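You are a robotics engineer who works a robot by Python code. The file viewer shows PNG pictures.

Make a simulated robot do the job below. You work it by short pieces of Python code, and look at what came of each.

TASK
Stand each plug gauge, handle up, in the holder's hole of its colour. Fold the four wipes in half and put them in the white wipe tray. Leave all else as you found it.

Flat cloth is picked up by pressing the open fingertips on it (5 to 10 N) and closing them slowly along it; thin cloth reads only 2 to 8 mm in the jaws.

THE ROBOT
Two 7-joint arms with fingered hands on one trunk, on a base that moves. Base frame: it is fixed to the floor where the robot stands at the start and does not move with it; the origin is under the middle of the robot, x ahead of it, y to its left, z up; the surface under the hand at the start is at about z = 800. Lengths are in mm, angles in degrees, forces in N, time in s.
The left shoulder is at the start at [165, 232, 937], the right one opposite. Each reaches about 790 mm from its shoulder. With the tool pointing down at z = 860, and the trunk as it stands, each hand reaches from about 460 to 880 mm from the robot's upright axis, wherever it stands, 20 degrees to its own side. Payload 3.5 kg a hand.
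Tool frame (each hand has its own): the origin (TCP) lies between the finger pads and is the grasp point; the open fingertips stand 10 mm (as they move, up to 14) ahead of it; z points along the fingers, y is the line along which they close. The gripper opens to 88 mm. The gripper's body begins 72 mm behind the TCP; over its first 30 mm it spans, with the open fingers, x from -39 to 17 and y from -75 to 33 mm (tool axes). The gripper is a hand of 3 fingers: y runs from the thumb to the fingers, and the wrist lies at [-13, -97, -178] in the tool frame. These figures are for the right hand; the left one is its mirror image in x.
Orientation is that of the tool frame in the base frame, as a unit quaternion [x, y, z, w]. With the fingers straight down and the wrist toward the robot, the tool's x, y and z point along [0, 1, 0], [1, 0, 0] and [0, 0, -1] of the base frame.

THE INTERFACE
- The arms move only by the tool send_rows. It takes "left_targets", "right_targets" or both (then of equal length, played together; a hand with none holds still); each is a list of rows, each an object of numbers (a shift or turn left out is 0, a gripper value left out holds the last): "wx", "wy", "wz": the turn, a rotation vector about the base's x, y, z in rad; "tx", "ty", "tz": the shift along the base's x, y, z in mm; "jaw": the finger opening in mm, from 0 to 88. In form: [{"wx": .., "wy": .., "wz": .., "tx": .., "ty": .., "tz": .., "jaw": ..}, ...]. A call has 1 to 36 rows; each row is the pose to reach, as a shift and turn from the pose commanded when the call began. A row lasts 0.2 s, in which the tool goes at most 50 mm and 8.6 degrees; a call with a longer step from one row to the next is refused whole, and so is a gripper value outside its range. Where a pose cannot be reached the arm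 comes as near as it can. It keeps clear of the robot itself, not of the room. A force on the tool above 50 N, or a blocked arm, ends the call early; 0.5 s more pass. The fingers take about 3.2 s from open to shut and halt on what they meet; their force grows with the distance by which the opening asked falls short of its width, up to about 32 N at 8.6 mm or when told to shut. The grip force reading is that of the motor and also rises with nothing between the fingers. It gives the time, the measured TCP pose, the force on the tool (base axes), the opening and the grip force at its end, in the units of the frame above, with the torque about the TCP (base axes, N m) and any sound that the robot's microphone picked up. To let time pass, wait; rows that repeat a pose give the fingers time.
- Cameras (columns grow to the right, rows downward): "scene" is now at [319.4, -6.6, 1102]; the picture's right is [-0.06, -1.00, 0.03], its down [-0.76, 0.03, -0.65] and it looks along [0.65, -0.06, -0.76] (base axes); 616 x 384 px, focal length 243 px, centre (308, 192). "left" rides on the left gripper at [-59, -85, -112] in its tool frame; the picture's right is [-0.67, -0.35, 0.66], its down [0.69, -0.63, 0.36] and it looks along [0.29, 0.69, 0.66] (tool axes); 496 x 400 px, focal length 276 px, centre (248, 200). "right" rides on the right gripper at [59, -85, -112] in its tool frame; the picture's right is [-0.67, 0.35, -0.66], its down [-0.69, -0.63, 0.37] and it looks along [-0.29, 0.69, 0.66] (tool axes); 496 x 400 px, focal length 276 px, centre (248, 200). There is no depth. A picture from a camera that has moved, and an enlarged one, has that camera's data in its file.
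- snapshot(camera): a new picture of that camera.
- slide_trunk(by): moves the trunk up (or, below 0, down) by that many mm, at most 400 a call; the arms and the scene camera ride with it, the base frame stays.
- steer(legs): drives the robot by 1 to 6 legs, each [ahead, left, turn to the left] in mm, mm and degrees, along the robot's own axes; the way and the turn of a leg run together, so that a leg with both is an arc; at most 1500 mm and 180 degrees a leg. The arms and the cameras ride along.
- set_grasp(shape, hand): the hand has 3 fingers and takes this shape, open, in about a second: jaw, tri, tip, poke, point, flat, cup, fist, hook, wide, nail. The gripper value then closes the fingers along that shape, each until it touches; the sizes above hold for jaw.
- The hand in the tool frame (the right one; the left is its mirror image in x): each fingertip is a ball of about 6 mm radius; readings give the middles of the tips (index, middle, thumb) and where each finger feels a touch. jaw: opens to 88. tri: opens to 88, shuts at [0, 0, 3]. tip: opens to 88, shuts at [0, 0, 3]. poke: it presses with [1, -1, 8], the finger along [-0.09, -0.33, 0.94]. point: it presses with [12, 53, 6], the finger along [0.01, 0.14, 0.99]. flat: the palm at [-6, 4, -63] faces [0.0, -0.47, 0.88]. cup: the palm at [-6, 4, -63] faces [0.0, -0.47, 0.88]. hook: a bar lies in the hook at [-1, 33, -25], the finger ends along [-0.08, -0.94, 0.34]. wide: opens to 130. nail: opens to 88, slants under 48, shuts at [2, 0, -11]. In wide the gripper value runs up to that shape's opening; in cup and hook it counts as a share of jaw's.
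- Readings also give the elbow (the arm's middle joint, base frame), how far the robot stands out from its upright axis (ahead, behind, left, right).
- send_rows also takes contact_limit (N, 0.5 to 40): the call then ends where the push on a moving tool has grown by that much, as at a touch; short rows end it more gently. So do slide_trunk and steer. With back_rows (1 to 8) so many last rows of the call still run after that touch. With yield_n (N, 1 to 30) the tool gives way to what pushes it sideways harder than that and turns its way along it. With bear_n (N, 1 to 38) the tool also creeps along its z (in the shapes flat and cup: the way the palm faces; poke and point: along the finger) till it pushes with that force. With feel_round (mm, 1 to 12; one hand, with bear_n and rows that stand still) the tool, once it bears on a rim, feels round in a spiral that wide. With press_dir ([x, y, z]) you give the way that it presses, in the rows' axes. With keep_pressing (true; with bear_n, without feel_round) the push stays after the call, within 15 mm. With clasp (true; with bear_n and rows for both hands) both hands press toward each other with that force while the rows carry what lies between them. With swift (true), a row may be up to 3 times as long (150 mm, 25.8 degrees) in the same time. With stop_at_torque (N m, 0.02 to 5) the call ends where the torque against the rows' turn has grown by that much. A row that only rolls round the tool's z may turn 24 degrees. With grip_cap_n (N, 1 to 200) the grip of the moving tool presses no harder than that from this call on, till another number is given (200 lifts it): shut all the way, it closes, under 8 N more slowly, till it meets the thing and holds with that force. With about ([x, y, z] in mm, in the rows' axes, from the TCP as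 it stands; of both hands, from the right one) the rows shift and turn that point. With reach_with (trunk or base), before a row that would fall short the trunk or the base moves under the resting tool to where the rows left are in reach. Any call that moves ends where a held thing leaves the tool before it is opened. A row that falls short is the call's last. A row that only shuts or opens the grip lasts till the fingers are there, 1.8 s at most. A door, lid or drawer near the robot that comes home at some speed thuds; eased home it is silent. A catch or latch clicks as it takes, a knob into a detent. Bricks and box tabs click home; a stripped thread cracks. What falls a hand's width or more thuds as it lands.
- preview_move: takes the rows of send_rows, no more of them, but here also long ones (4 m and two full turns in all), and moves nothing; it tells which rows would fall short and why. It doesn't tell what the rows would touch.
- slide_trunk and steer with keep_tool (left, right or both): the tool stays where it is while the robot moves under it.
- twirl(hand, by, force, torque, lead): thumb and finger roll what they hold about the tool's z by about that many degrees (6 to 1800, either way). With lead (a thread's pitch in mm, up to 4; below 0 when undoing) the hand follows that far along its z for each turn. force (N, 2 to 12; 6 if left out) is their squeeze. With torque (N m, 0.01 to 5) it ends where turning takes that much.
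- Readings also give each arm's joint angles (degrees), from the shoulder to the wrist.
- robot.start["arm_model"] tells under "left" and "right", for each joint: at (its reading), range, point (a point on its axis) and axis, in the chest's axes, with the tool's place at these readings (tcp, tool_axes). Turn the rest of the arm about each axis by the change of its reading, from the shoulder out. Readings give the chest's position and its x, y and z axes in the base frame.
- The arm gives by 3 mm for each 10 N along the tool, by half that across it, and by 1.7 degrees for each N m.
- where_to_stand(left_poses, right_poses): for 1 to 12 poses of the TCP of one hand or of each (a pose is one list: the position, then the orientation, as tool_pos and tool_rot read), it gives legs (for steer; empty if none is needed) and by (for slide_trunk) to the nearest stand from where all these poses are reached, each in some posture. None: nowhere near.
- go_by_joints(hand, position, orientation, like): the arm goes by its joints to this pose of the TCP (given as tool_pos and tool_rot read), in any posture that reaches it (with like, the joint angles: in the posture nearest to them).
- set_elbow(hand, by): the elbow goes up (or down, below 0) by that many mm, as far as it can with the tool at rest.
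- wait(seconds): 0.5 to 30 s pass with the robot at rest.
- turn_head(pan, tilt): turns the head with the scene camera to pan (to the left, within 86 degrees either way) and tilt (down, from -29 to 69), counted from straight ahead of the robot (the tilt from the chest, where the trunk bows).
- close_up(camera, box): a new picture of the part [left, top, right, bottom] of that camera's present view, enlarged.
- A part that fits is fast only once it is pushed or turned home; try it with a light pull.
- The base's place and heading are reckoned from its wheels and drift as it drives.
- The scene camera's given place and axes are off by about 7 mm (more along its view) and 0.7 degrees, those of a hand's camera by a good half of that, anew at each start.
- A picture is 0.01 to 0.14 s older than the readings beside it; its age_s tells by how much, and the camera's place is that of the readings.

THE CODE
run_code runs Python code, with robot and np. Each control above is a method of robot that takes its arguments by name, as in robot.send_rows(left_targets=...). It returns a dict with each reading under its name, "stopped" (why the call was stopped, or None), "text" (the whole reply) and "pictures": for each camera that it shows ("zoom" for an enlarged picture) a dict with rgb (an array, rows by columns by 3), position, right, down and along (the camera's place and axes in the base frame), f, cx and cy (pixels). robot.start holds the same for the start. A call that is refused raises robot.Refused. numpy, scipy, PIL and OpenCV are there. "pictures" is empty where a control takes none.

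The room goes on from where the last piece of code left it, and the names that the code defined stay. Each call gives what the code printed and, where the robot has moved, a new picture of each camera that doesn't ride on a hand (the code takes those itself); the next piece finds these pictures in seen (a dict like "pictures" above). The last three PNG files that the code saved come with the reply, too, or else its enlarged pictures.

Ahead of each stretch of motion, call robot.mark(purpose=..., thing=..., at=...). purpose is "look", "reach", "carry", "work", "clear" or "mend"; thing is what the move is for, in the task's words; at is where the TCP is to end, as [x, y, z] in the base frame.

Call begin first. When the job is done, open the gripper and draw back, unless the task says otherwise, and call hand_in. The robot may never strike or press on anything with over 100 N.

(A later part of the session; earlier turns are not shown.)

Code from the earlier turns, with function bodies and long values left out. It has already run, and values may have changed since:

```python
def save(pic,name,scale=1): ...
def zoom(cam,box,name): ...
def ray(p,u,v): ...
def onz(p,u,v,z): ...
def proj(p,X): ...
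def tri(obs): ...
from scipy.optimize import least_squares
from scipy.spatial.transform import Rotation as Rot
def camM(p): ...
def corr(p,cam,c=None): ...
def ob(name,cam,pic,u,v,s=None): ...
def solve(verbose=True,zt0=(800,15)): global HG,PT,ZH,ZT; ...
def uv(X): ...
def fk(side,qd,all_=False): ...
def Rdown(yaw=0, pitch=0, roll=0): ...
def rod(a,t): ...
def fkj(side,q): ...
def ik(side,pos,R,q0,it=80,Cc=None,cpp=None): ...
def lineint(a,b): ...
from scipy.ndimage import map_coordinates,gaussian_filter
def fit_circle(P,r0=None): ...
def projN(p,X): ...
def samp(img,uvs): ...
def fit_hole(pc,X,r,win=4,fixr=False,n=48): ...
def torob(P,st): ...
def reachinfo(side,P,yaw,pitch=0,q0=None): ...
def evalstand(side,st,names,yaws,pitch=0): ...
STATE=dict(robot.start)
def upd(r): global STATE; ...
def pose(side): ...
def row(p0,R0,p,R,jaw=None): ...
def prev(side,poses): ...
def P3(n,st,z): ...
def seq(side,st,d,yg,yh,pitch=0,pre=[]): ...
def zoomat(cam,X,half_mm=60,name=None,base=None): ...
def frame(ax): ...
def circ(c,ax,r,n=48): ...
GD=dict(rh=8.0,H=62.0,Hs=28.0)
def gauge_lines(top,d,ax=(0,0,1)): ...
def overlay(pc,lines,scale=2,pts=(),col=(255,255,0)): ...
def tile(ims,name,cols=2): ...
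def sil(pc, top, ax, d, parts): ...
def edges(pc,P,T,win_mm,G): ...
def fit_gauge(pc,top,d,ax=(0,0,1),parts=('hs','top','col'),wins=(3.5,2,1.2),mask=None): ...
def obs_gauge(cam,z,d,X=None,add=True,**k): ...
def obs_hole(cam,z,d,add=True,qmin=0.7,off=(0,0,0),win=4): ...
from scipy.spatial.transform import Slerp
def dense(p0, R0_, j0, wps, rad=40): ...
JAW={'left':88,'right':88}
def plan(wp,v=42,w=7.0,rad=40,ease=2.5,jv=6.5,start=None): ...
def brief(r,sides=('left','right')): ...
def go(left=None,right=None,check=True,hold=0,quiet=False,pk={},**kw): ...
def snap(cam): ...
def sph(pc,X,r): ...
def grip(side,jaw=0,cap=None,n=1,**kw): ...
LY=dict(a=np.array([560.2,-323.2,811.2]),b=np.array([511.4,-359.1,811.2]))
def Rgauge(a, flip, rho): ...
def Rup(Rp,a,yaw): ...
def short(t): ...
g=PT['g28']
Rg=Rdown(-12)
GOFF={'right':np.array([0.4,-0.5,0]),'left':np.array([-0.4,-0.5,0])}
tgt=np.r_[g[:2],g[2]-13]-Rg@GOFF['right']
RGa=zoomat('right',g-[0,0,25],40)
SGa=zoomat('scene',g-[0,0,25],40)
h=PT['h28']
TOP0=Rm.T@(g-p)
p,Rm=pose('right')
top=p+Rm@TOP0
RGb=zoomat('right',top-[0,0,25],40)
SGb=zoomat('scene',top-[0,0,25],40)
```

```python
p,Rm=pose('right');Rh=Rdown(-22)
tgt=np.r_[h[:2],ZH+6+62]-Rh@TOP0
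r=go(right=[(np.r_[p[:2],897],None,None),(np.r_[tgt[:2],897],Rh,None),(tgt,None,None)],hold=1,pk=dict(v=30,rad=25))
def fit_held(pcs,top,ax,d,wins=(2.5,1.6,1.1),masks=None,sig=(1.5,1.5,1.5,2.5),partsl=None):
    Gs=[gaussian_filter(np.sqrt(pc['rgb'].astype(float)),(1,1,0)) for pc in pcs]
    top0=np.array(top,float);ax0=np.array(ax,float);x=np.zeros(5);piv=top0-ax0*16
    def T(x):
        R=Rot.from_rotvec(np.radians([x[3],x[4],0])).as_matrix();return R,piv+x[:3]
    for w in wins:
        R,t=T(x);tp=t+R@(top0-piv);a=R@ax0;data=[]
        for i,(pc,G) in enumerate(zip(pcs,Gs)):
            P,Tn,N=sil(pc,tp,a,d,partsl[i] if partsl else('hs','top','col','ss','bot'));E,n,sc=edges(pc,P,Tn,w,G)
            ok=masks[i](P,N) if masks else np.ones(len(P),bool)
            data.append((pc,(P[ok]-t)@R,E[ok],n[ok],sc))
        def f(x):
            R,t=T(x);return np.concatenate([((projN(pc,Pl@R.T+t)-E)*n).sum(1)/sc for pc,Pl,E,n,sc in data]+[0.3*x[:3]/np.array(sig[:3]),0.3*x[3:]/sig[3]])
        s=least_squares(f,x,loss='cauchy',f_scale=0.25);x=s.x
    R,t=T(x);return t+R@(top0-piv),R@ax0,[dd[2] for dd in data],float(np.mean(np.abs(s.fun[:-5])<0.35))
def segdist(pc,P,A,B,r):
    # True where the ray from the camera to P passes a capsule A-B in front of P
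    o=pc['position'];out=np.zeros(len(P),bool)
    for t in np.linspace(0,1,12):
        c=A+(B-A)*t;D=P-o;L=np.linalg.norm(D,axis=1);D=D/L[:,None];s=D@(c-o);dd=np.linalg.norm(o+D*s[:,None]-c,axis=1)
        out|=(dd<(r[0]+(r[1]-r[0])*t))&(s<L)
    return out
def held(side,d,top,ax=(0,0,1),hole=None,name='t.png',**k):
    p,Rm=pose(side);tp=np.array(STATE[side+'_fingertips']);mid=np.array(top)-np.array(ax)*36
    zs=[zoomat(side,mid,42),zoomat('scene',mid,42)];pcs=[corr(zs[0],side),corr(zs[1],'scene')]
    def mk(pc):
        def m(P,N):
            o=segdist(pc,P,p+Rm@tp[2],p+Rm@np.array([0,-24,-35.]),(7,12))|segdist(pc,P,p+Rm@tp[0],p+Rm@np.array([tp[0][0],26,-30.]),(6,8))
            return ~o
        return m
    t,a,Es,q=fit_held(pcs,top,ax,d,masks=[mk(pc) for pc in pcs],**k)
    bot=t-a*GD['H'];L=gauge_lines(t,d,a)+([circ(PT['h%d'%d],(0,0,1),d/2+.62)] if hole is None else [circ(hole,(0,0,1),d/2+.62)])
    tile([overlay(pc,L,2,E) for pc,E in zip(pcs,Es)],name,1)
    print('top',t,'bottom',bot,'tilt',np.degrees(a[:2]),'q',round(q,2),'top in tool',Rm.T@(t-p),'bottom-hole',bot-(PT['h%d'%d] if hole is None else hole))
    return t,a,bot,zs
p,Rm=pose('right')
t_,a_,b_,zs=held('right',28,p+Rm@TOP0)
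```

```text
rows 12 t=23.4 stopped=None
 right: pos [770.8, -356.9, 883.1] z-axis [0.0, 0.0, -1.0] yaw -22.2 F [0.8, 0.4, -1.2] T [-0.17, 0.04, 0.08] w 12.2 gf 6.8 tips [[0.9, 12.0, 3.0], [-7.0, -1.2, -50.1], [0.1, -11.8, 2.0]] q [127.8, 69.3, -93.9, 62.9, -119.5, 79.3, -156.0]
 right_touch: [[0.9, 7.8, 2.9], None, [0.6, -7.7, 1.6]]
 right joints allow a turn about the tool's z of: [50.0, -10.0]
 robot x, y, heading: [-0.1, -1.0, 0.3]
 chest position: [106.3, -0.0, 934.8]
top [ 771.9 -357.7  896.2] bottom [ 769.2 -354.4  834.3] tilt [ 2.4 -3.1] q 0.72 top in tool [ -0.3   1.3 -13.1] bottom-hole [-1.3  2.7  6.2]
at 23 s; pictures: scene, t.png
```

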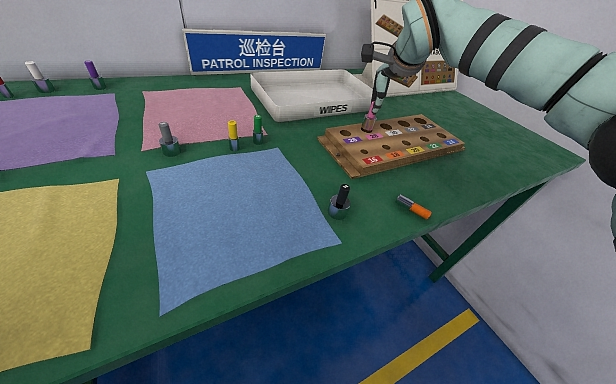

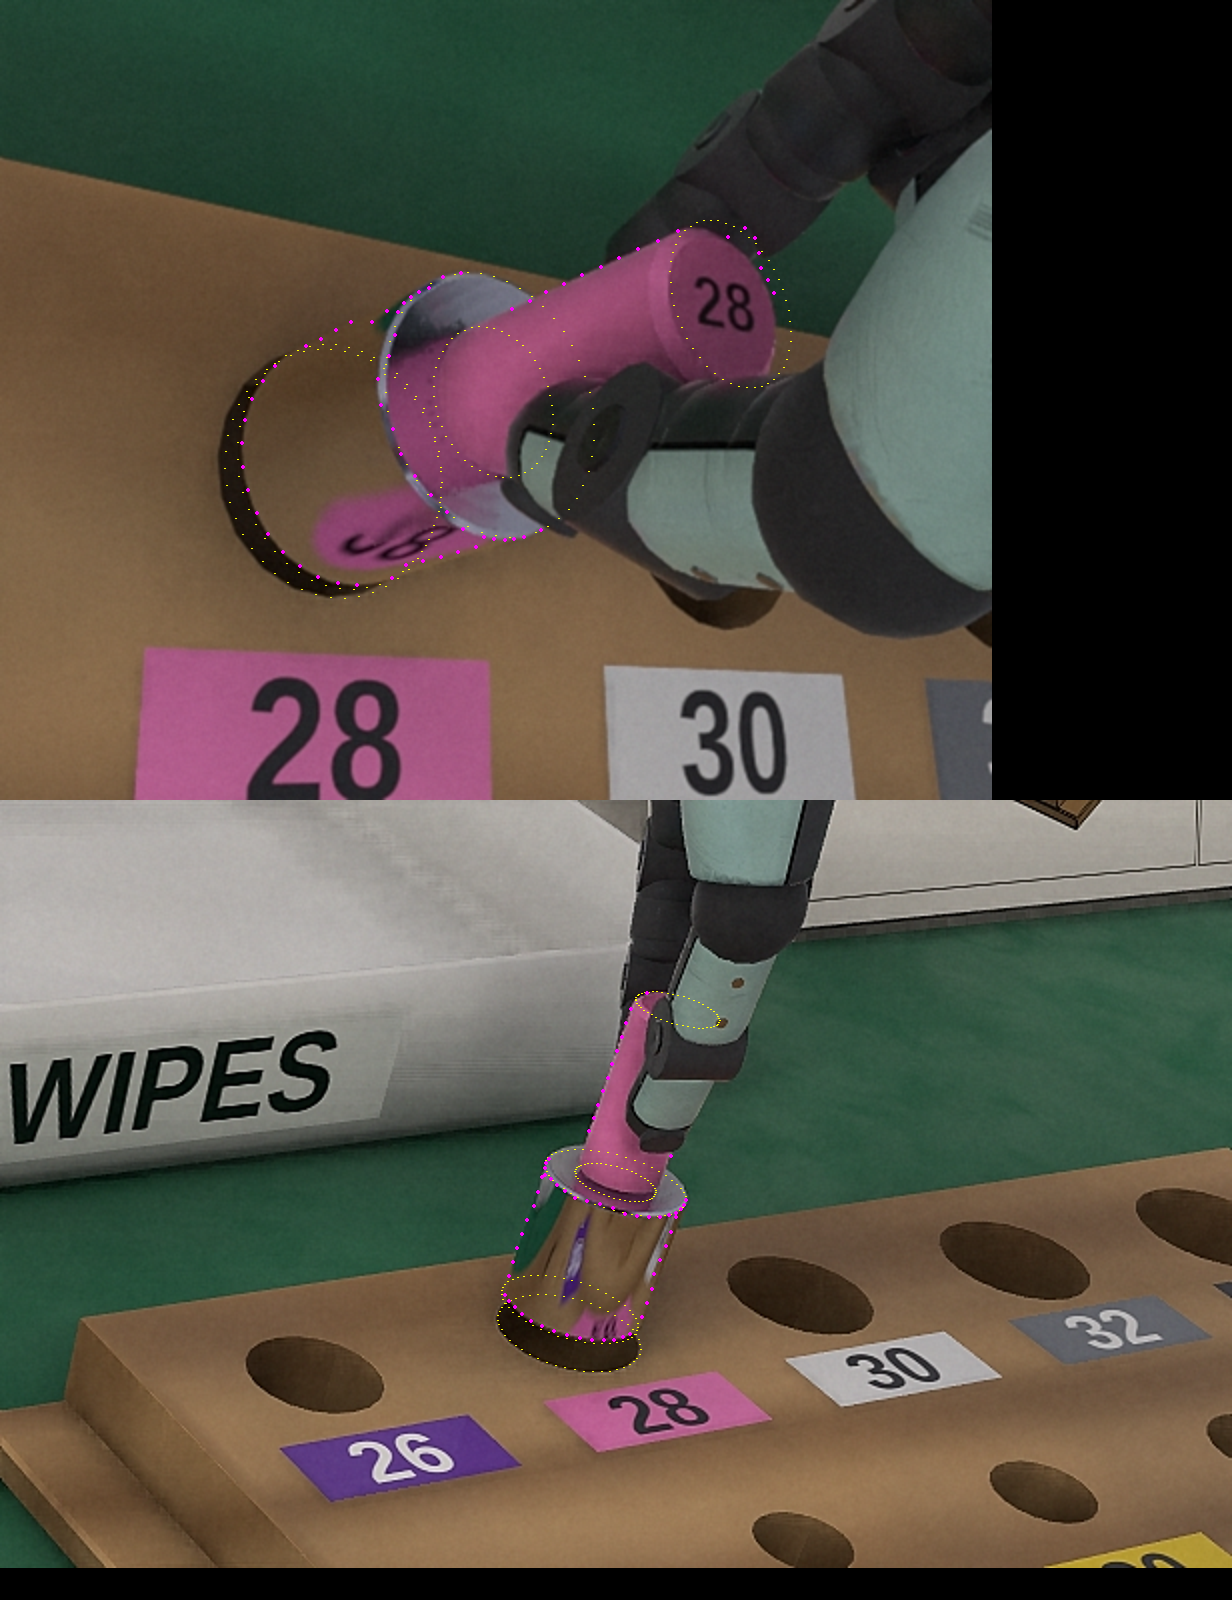

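```python
def align(side,a,bot):
    p,Rm=pose(side);k=np.cross(a,[0,0,1.]);ang=np.arcsin(np.linalg.norm(k));Rc=Rot.from_rotvec(k/max(np.linalg.norm(k),1e-9)*ang).as_matrix()
    return Rc@Rm,Rc@(p-bot)   # new orientation, TCP offset from the gauge's lower end
Rn,off=align('right',a_,b_);h=PT['h28']
r=go(right=[(np.r_[h[:2],ZH+3]+off,Rn,None),(np.r_[h[:2],ZH-24]+off,None,None)],pk=dict(v=5,w=2,rad=1.5,ease=1.5),contact_limit=6)
p,Rm=pose('right');print('bottom z',(p-off))
t2,a2,b2,zs=held('right',28,p-off+[0,0,62],partsl=[('hs','top','col'),('hs','top','col')])
```

```text
rows 9 t=25.8 stopped=stopped in row 9 (right hand): the force on the tool changed by as much as was asked; the commanded pose now lies on the row's line, as far along as the tool got
 right: pos [770.2, -357.2, 858.6] z-axis [0.041, -0.054, -0.998] yaw -22.1 F [-0.3, 1.5, 0.9] T [-0.27, 0.11, 0.06] w 11.9 gf 6.7 tips [[0.9, 12.0, 3.0], [-7.0, -1.2, -50.1], [0.1, -11.8, 2.0]] q [125.6, 70.9, -94.9, 69.3, -124.7, 75.4, -148.2]
 right_touch: [[1.2, 8.1, 2.6], None, [0.3, -7.6, 2.0]]
 right joints allow a turn about the tool's z of: [60.0, -20.0]
 robot x, y, heading: [-0.1, -1.0, 0.3]
 chest position: [105.9, -0.0, 934.8]
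 stopped in row 9 (right hand): the force on the tool changed by as much as was asked; the commanded pose now lies on the row's line, as far along as the tool got
bottom z [ 770.7 -357.3  809.7]
top [ 770.8 -357.2  872.3] bottom [ 770.8 -357.6  810.3] tilt [-0.   0.3] q 0.75 top in tool [ -0.2   1.4 -13.7] bottom-hole [  0.2  -0.5 -17.8]
at 26 s; pictures: scene, t.png
```

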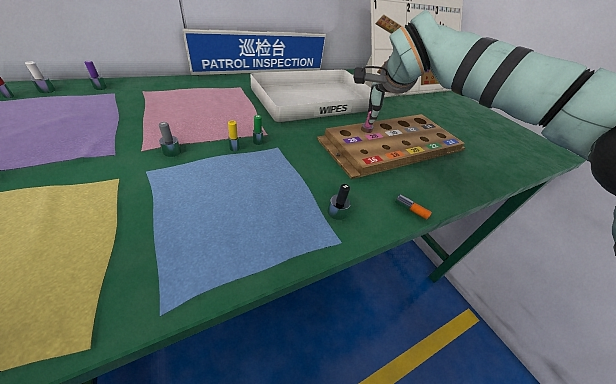

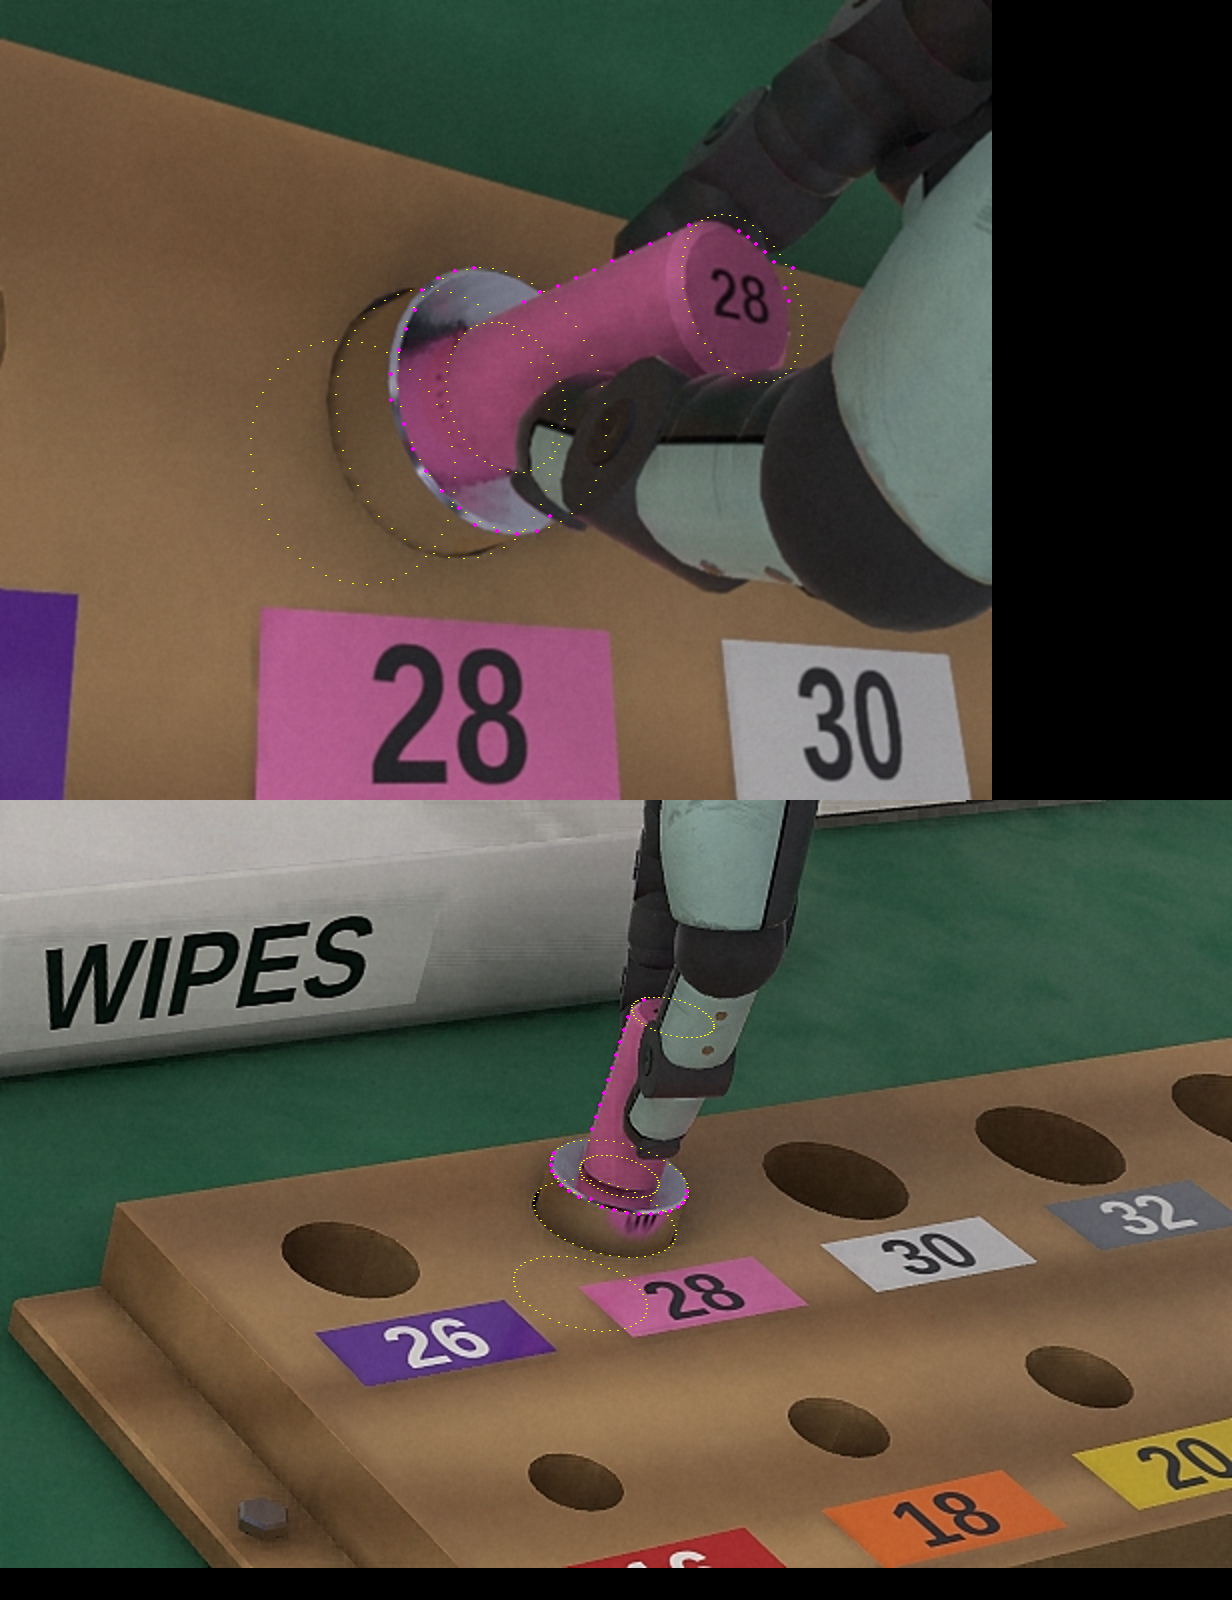

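```python
DEPTH=18.0
def release(side,jaw=34):
    r=upd(robot.send_rows(**{side+'_targets':[dict(jaw=jaw)]}));JAW[side]=jaw;return r
p,Rm=pose('right')
robot.mark(purpose='clear',thing='pink plug gauge 28',at=[p[0],p[1],900])
r=release('right',34);print(r['right_gripper_width'],r['right_contact_force'])
a=LY['a']-LY['b'];a/=np.linalg.norm(a);Rp=Rgauge(a,0,42);P=LY['b']+a*16+[0,0,0.5]
robot.mark(purpose='mend',thing='fallen orange plug gauge 18',at=list(P))
r=go(right=[(p+[0,0,48],Rm,None),(P+[20,10,90],Rp,38),(P-Rp[:,2]*2.5+[0,0,32],Rp,38)],hold=1,pk=dict(rad=25))
zs=[zoomat('right',P+a*14,45),zoomat('scene',P+a*14,45)]
tile([overlay(corr(z,c),gauge_lines(LY['b'],18,-a),2) for z,c in zip(zs,('right','scene'))],'t.png',1)
```

```text
33.3 [-0.5, 2.0, 0.6]
rows 14 t=31.3 stopped=None
 right: pos [522.4, -350.5, 846.3] z-axis [0.537, 0.395, -0.745] yaw -53.6 F [-0.2, 0.5, 2.0] T [-0.09, 0.35, 0.31] w 36.6 gf 0.0 tips [[0.5, 23.7, 4.7], [-6.6, -2.9, -40.4], [-0.6, -25.1, 1.9]] q [59.8, 135.5, -42.1, 144.3, -145.8, 47.0, -40.7]
 right joints allow a turn about the tool's z of: [300.0, -10.0]
 robot x, y, heading: [-0.1, -1.0, 0.3]
 chest position: [104.9, -0.3, 935.1]
at 31 s; pictures: scene, t.png
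```

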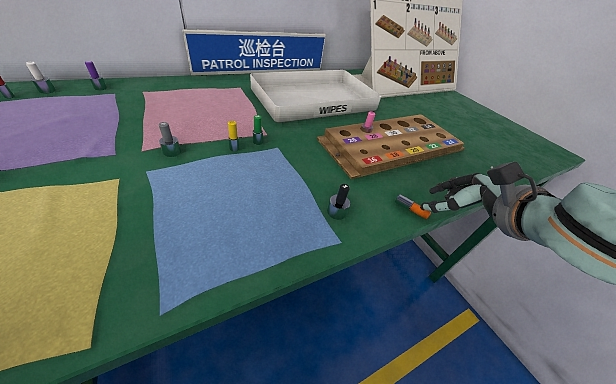

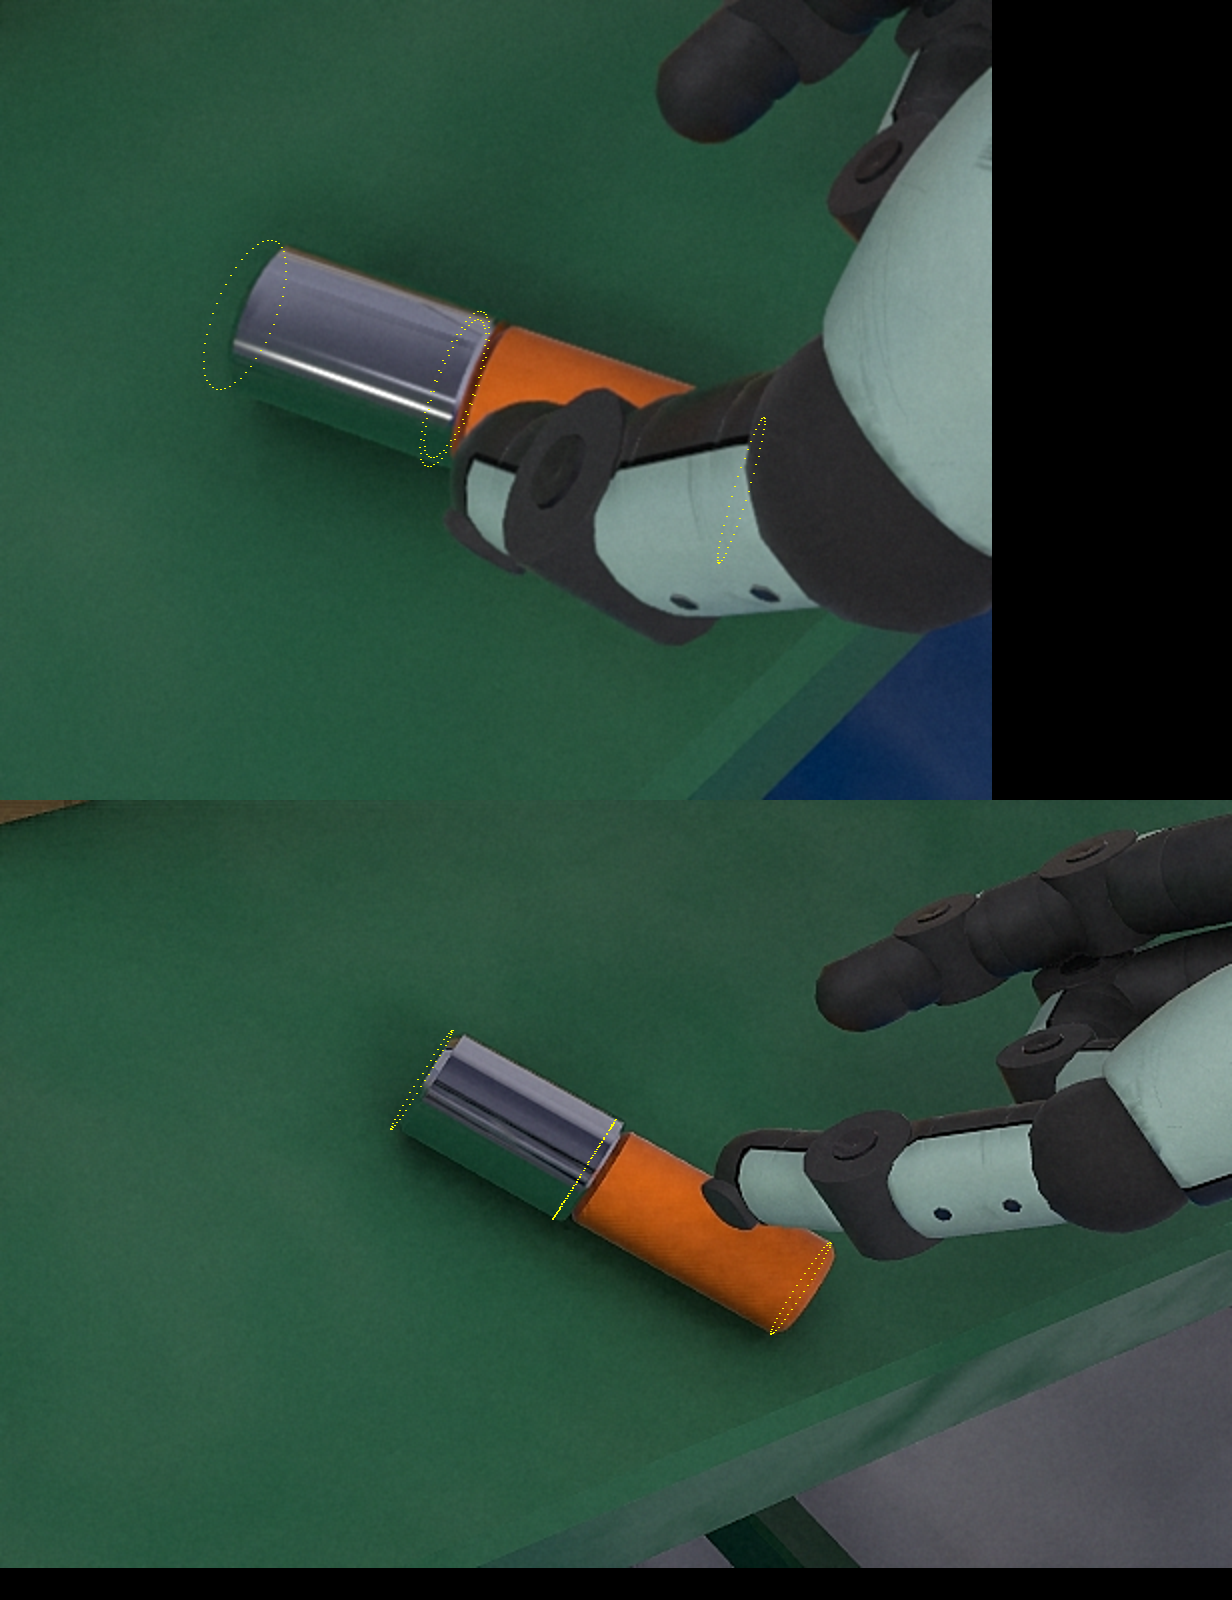

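```python
print(STATE['right_elbow'])
t_,a_,Es,q=fit_held([corr(z,c) for z,c in zip(zs,('right','scene'))],LY['b'],-a,18,partsl=[('ss',),('ss','hs')],sig=(1.5,1.5,1.5,1))
print(t_,a_*100,q)
P=t_-a_*15;print(P);P[2]=ZT+9.3
tp=np.array(STATE['right_fingertips']);mid=np.array([0.3,-0.3,2.6])
r=go(right=[(P-Rp@mid,Rp,32)],pk=dict(v=6,ease=1.5),contact_limit=6)
p,Rm=pose('right');print('P in tool',Rm.T@(P-p),'tips',[p+Rm@np.array(t) for t in STATE['right_fingertips']])
zs=[zoomat('right',P+a*14,45),zoomat('scene',P+a*14,45)]
tile([overlay(corr(z,c),gauge_lines(t_,18,a_),1) for z,c in zip(zs,('right','scene'))],'t.png',2)
```

```text
[137.0, -475.0, 1106.0]
[ 511.7 -359.6  811.1] [-80.6 -59.3  -0.2] 0.7692307692307693
[ 523.8 -350.7  811.1]
rows 8 t=33.4 stopped=None
 right: pos [522.5, -351.7, 812.9] z-axis [0.539, 0.398, -0.742] yaw -53.7 F [-2.0, 0.5, 2.5] T [-0.25, 0.21, 0.26] w 30.7 gf 0.0 tips [[0.0, 21.7, 4.2], [-6.6, -2.9, -40.4], [0.1, -22.1, 2.8]] q [42.2, 136.7, -35.4, 144.1, -162.5, 44.7, -21.5]
 right joints allow a turn about the tool's z of: [340.0, 0.0]
 robot x, y, heading: [-0.1, -1.0, 0.3]
 chest position: [104.1, -0.1, 936.3]
P in tool [ 0.1 -0.   2.4] tips [array([ 537.6, -367.5,  809.7]), array([ 495. , -368.3,  838.5]), array([ 511. , -332.7,  810.9])]
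at 33 s; pictures: scene, t.png
```

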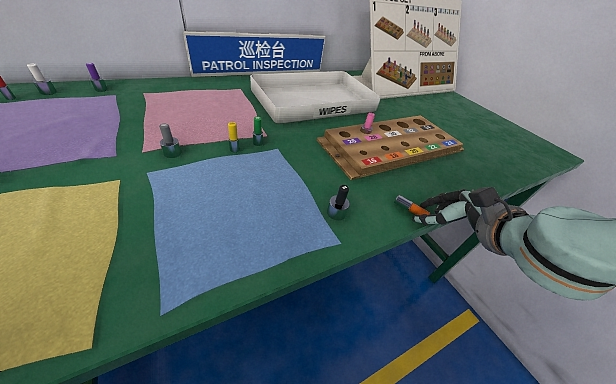

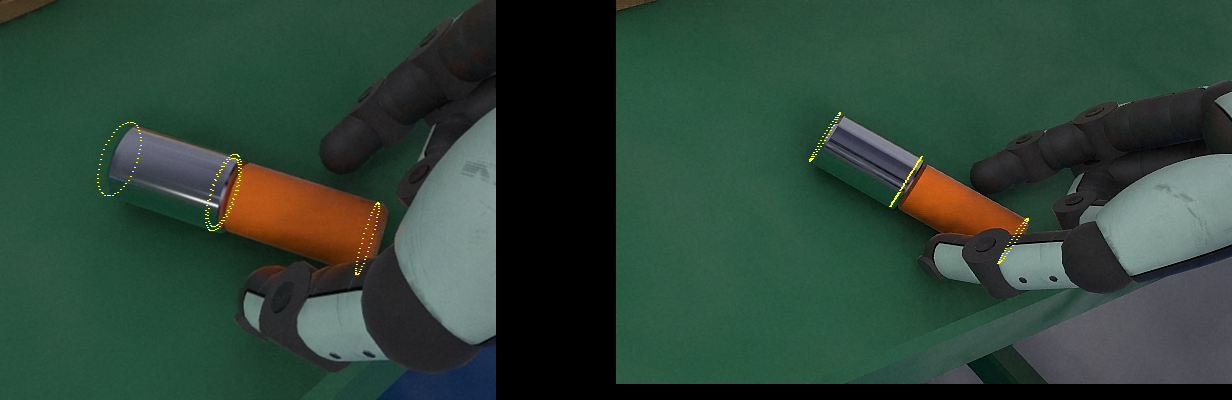

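```python
r=grip('right',0,7)
p,Rm=pose('right');TOPL=Rm.T@(t_-p);AXL=Rm.T@a_
ok=r.get('right_touch') and 10<r['right_gripper_width']<18
print(ok,TOPL,AXL)
if ok:
    r=go(right=[(p+[2,0,14],None,None)],pk=dict(v=7),hold=2)
    p,Rm=pose('right');t_=p+Rm@TOPL;a_=Rm@AXL
zs=[zoomat('right',t_-a_*30,45),zoomat('scene',t_-a_*30,45)]
tile([overlay(corr(z,c),gauge_lines(t_,18,a_),2) for z,c in zip(zs,('right','scene'))],'t.png',1)
```

```text
t=35.1 stopped=None
 right: pos [522.8, -352.2, 812.3] z-axis [0.539, 0.398, -0.742] yaw -53.7 F [-1.5, 0.4, 2.5] T [-0.23, 0.18, 0.26] w 9.6 gf 7.0 tips [[0.9, 10.1, 3.7], [-7.4, -3.2, -45.1], [-0.3, -13.9, 2.2]] q [42.3, 136.6, -35.5, 144.1, -162.7, 44.6, -21.5]
 left_mean force: [-0.63, -0.99, -0.41]
 right_mean force: [-1.63, 0.6, 2.68]
 right_touch: [[0.4, 6.7, 4.1], None, [-0.2, -9.9, 3.5]]
 right joints allow a turn about the tool's z of: [340.0, 0.0]
 robot x, y, heading: [-0.1, -1.0, 0.3]
 chest position: [104.3, -0.2, 936.2]
False [-10.7  -0.6  -8. ] [-0.7  0.  -0.7]
at 35 s; pictures: scene, t.png
```

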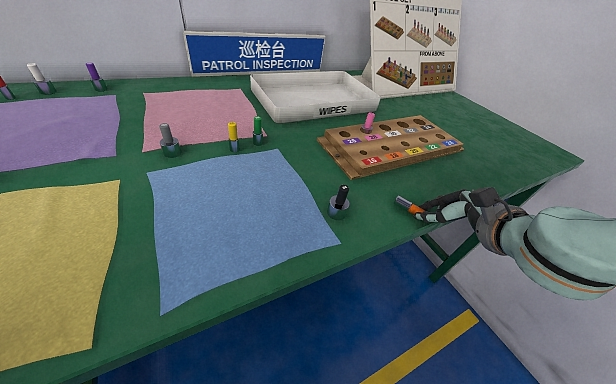

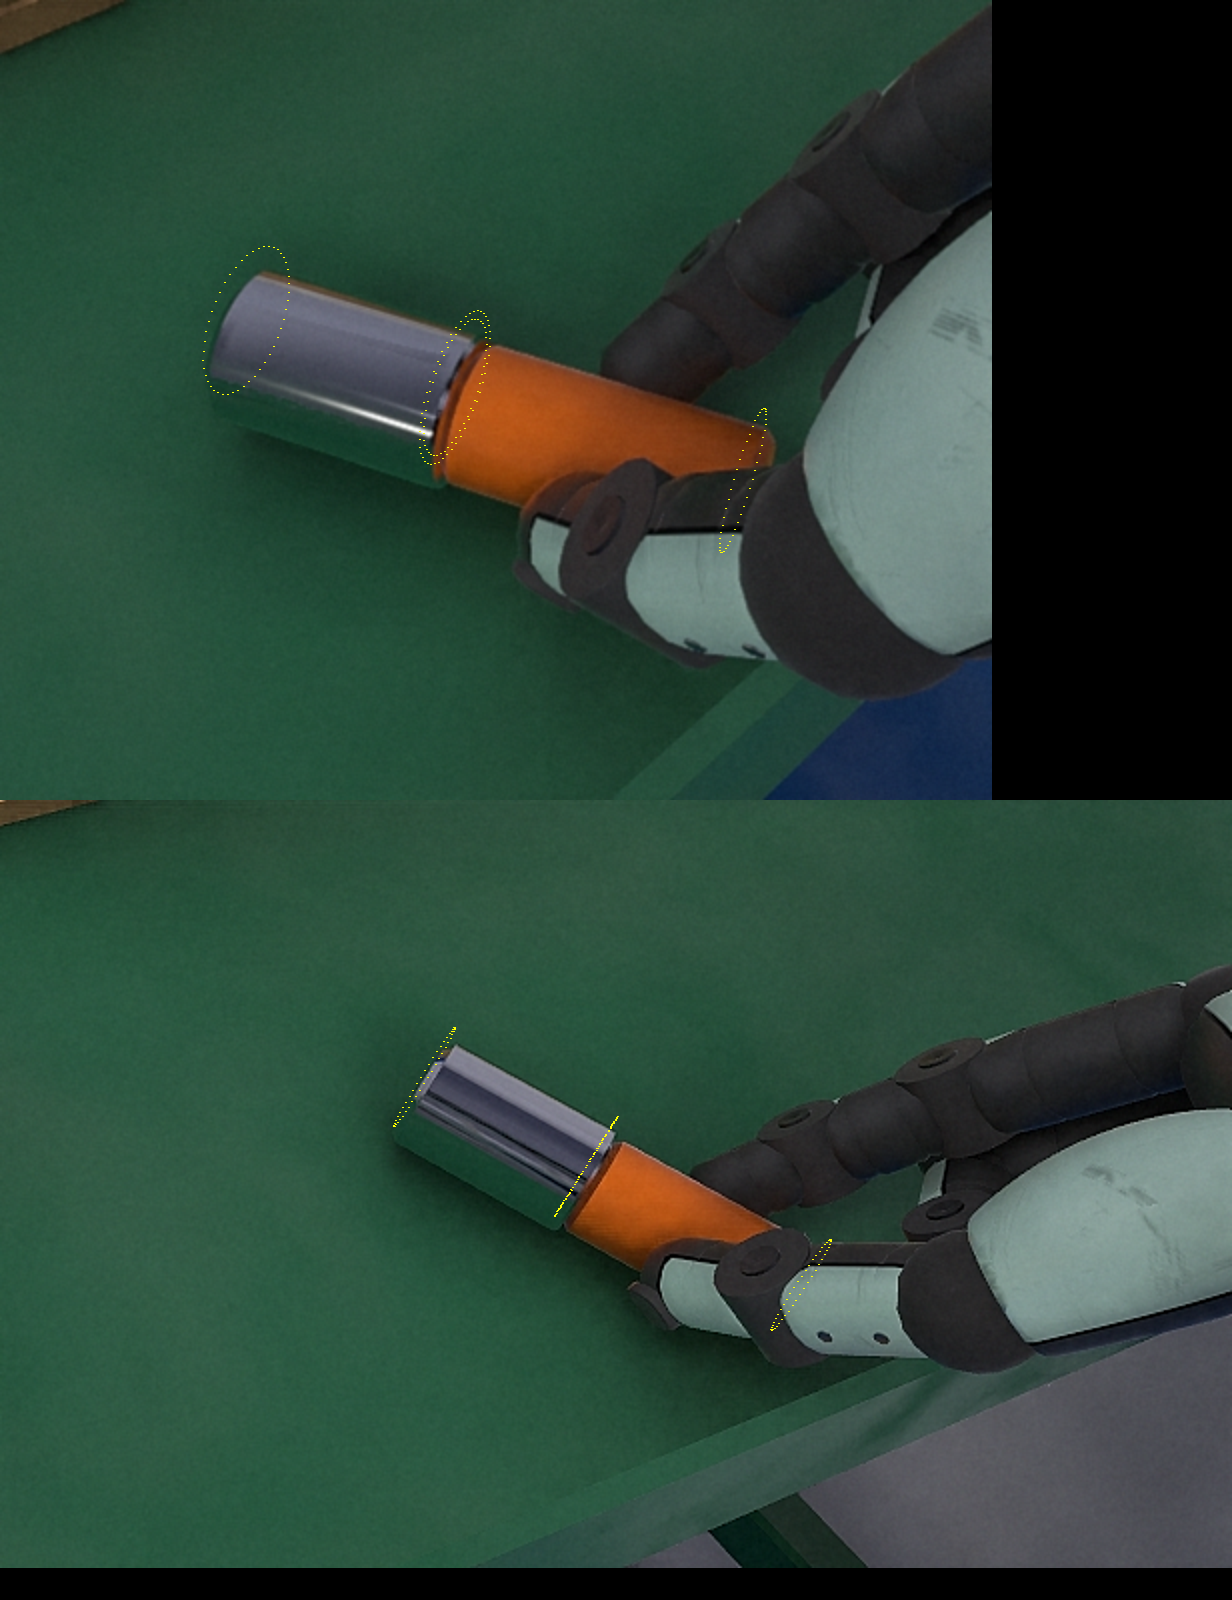

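```python
TOPL=TOPL+[0,-1.5,0]
r=go(right=[(p+[3,0,14],None,None)],pk=dict(v=7),hold=2)
p,Rm=pose('right');t_=p+Rm@TOPL;a_=Rm@AXL
zs=[zoomat('right',t_-a_*30,45),zoomat('scene',t_-a_*30,45)]
tile([overlay(corr(z,c),gauge_lines(t_,18,a_),2) for z,c in zip(zs,('right','scene'))],'t.png',1)
```

```text
rows 7 t=36.6 stopped=None
 right: pos [525.8, -352.5, 826.2] z-axis [0.544, 0.396, -0.74] yaw -53.8 F [-1.4, 0.7, -0.1] T [-0.35, 0.07, -0.04] w 9.9 gf 6.8 tips [[1.5, 9.0, 3.2], [-6.6, -2.9, -48.7], [-0.4, -13.7, 3.2]] q [50.3, 135.2, -38.9, 143.9, -155.9, 45.6, -30.0]
 left_mean force: [-0.69, -1.23, -0.47]
 right_mean force: [-1.46, 0.6, -0.15]
 right_touch: [[0.2, 5.4, 3.8], None, [0.3, -10.2, 2.8]]
 right joints allow a turn about the tool's z of: [360.0, 0.0]
 robot x, y, heading: [-0.1, -1.0, 0.3]
 chest position: [104.7, -0.2, 935.6]
at 37 s; pictures: scene, t.png
```

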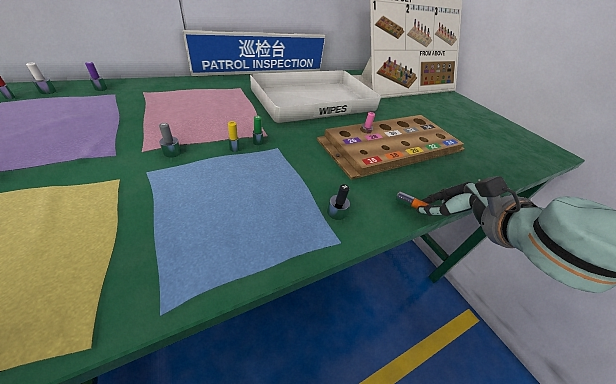

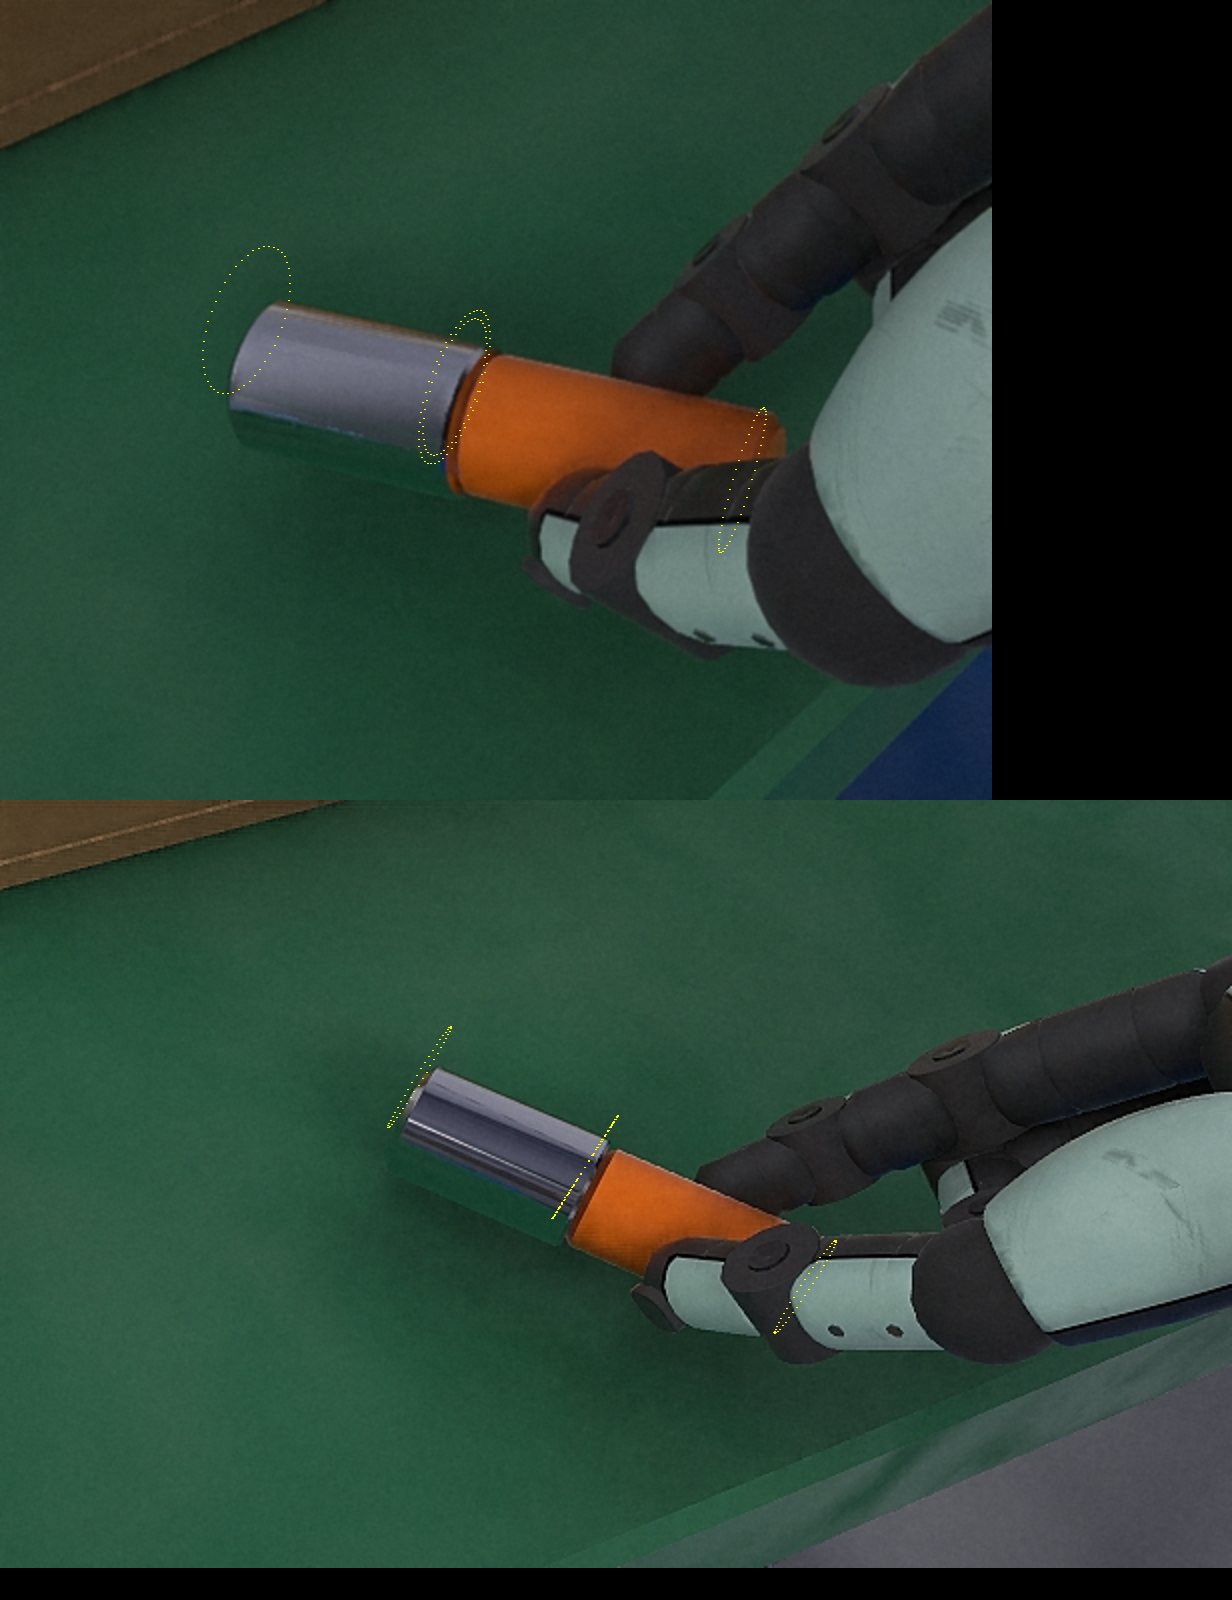

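```python
def tilted(top,ax,rv,piv=16):
    R=Rot.from_rotvec(np.radians(rv)).as_matrix();c=top-ax*piv;return c+R@(top-c),R@ax
def fit_any(zs,cams,top,ax,d,partsl,side='right',spread=8,wins=(2.5,1.6,1.1)):
    # general version: tilt about two axes across the gauge, several starts
    pcs=[corr(z,c) for z,c in zip(zs,cams)];Gs=[gaussian_filter(np.sqrt(pc['rgb'].astype(float)),(1,1,0)) for pc in pcs]
    p,Rm=pose(side);tp=np.array(STATE[side+'_fingertips']);e1,e2,_=frame(ax);piv=top-ax*16;best=None
    def T(x): return Rot.from_rotvec(np.radians(x[3]*e1+x[4]*e2)).as_matrix(),piv+x[:3]
    for s1 in(-spread,0,spread):
      for s2 in(-spread,0,spread):
        x=np.array([0,0,0,s1,s2],float)
        for w in wins:
            R,t=T(x);data=[]
            for pc,G,parts in zip(pcs,Gs,partsl):
                P,Tn,N=sil(pc,t+R@(top-piv),R@ax,d,parts);E,n,sc=edges(pc,P,Tn,w,G)
                ok=~(segdist(pc,P,p+Rm@tp[2],p+Rm@np.array([0,-24,-35.]),(7,12))|segdist(pc,P,p+Rm@tp[0],p+Rm@np.array([tp[0][0],26,-30.]),(6,8)))
                data.append((pc,(P[ok]-t)@R,E[ok],n[ok],sc))
            def f(x):
                R,t=T(x);return np.concatenate([((projN(pc,Pl@R.T+t)-E)*n).sum(1)/sc for pc,Pl,E,n,sc in data]+[0.3*x[:3]/1.5,0.3*x[3:]/12])
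            s=least_squares(f,x,loss='cauchy',f_scale=0.25);x=s.x
        q=float(np.mean(np.abs(s.fun[:-5])<0.3))
        if best is None or q>best[0]: best=(q,x,[dd[2] for dd in data])
    q,x,Es=best;R,t=T(x);tt,aa=t+R@(top-piv),R@ax
    tile([overlay(pc,gauge_lines(tt,d,aa),2,E) for pc,E in zip(pcs,Es)],'t.png',1);print('q',q,'x',x,'axis',np.round(aa,3).tolist(),'in tool',Rm.T@(tt-p),np.round(Rm.T@aa,3).tolist())
    return tt,aa
GD.update(H=61.5,Hs=27.3)
t2,a2=fit_any(zs,('right','scene'),t_,a_,18,[('ss','hs','bot'),('ss','hs')])
```

```text
q 0.8412698412698413 x [-1.9 -0.4 -1.3 -1.4 -6.7] axis [-0.787, -0.607, 0.111] in tool [-11.5  -2.6  -9.5] [-0.66, 0.025, -0.751]
at 37 s; pictures: t.png
```

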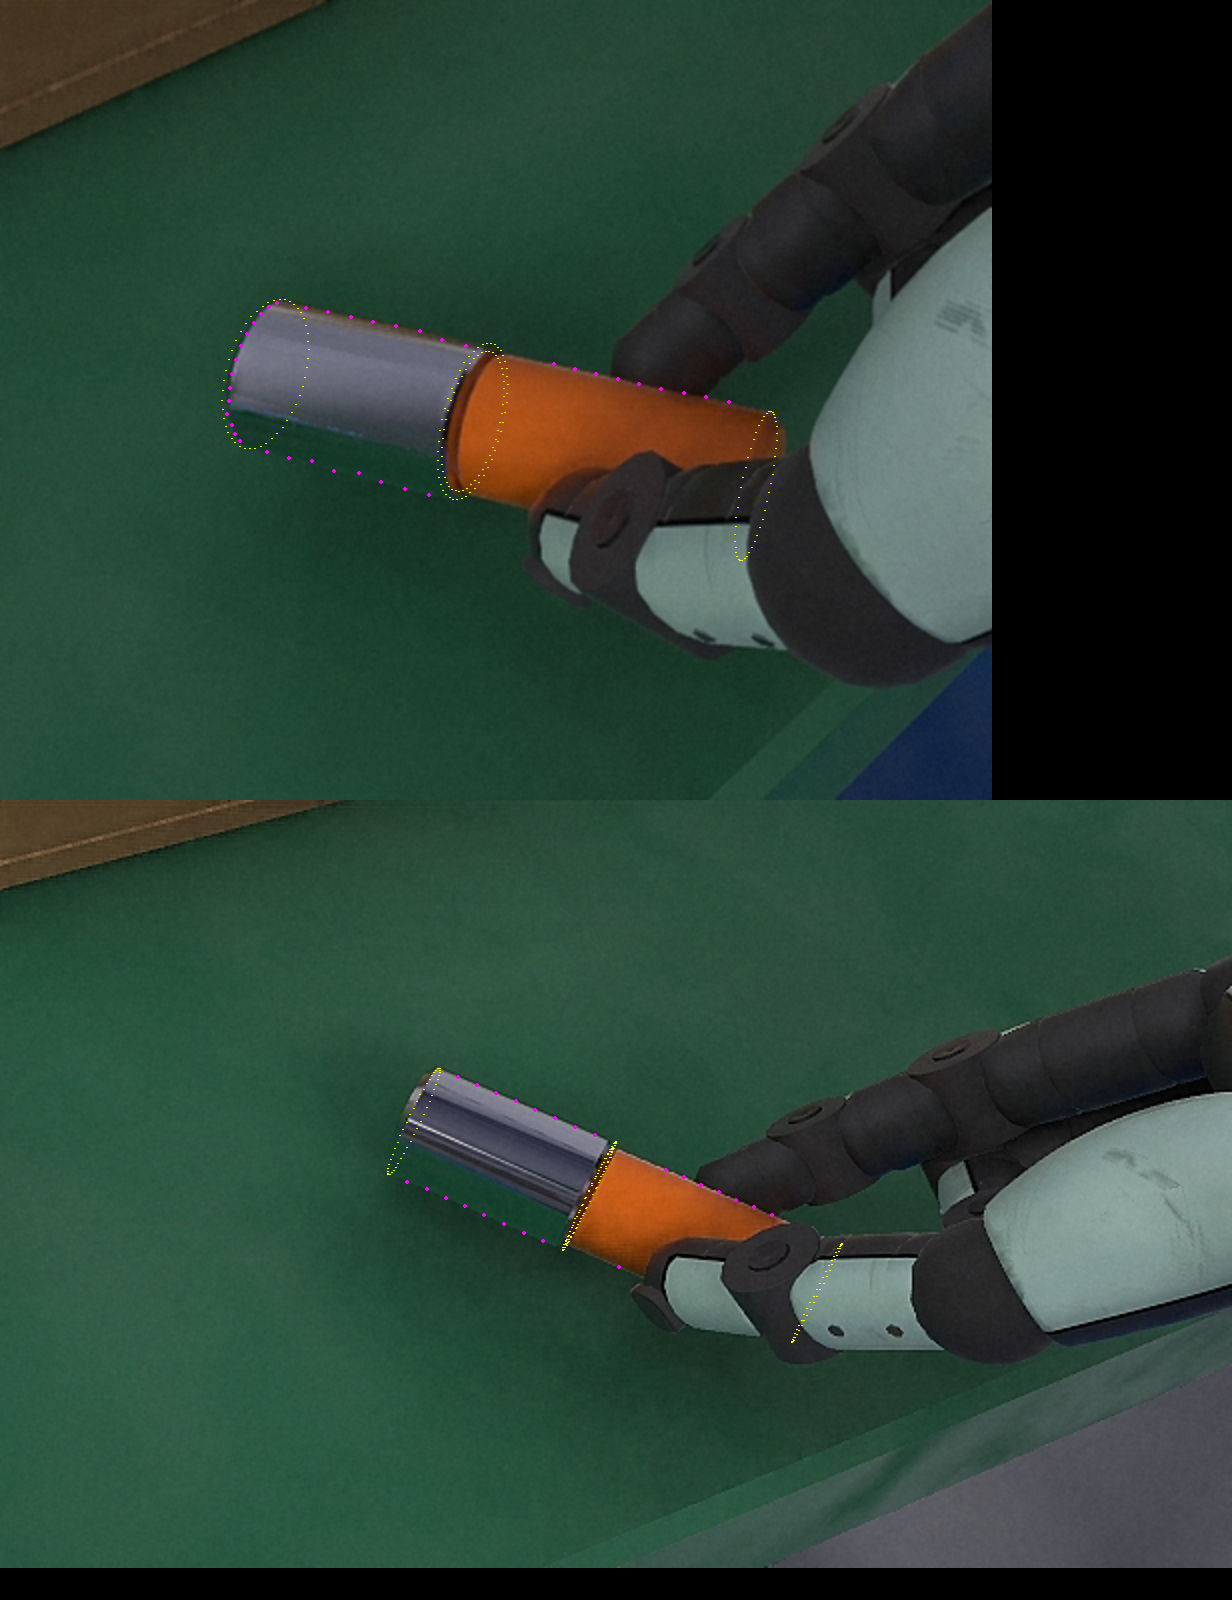

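```python
p,Rm=pose('right');TOPL=Rm.T@(t2-p);AXL=Rm.T@a2;h=PT['h18']
def upright(Rm,axl,yaw):
    a=Rm@axl;k=np.cross(a,[0,0,1.]);ang=np.arctan2(np.linalg.norm(k),a[2]);R=Rot.from_rotvec(k/np.linalg.norm(k)*ang).as_matrix()@Rm
    y0=np.degrees(np.arctan2(R[1,1],R[0,1]));return Rot.from_euler('z',yaw-y0,degrees=True).as_matrix()@R
for yaw in (0,10,20):
    Rq=upright(Rm,AXL,yaw);tgt=np.r_[h[:2],ZH+9+GD['H']]-Rq@TOPL
    sl=Slerp([0,1],Rot.from_matrix([Rm,Rq]))
    wp=[(p+[25,0,45],sl(0.15).as_matrix(),None),(np.array([640,-365,912]),sl(0.75).as_matrix(),None),(tgt+[0,0,16],Rq,None),(tgt,None,None)]
    rows,_=plan({'right':wp},v=30,w=6.5,rad=30);rr=rows['right_targets']
    dn=dict(rr[-1]);dn['tz']-=28
    cams=np.array([p+[x['tx'],x['ty'],x['tz']]+Rot.from_rotvec([x['wx'],x['wy'],x['wz']]).as_matrix()@Rm@[59,-85,-112] for x in rr+[dn]])
    bots=np.array([p+[x['tx'],x['ty'],x['tz']]+Rot.from_rotvec([x['wx'],x['wy'],x['wz']]).as_matrix()@Rm@(TOPL-AXL*61.5) for x in rr])
    print(yaw,len(rr),short(robot.preview_move(right_targets=rr+[dn])['text'].split('\n')[0]),np.linalg.norm(cams-PT['g34'],axis=1).min(),cams[-1])
print(bots)
```

```text
0 18 every row is in reach 83.91691997525557 [ 613.4 -249.2  898.8]
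10 19 every row is in reach 83.94453156561933 [ 593.7 -265.5  898.8]
20 20 every row is in reach 94.93855997974745 [ 577.1 -285.   898.8]
[[ 562.1 -321.7  821.5]
 [ 566.7 -320.9  829.8]
 [ 573.8 -320.2  841.9]
 [ 580.6 -320.4  849. ]
 [ 587.1 -321.3  852.9]
 [ 593.4 -322.8  855.1]
 [ 599.5 -324.9  856.2]
 [ 605.6 -327.5  857. ]
 [ 611.7 -330.4  857.9]
 [ 617.9 -333.8  859.2]
 [ 624.1 -337.5  860.7]
 [ 630.7 -341.5  862.1]
 [ 638.1 -345.8  862.9]
 [ 646.4 -350.1  863. ]
 [ 655.8 -354.6  862.2]
 [ 666.6 -359.   860.2]
 [ 678.7 -363.4  856.8]
 [ 690.5 -367.7  852.1]
 [ 696.5 -369.9  842.8]
 [ 696.5 -369.9  837.1]]
at 37 s; pictures: scene
```

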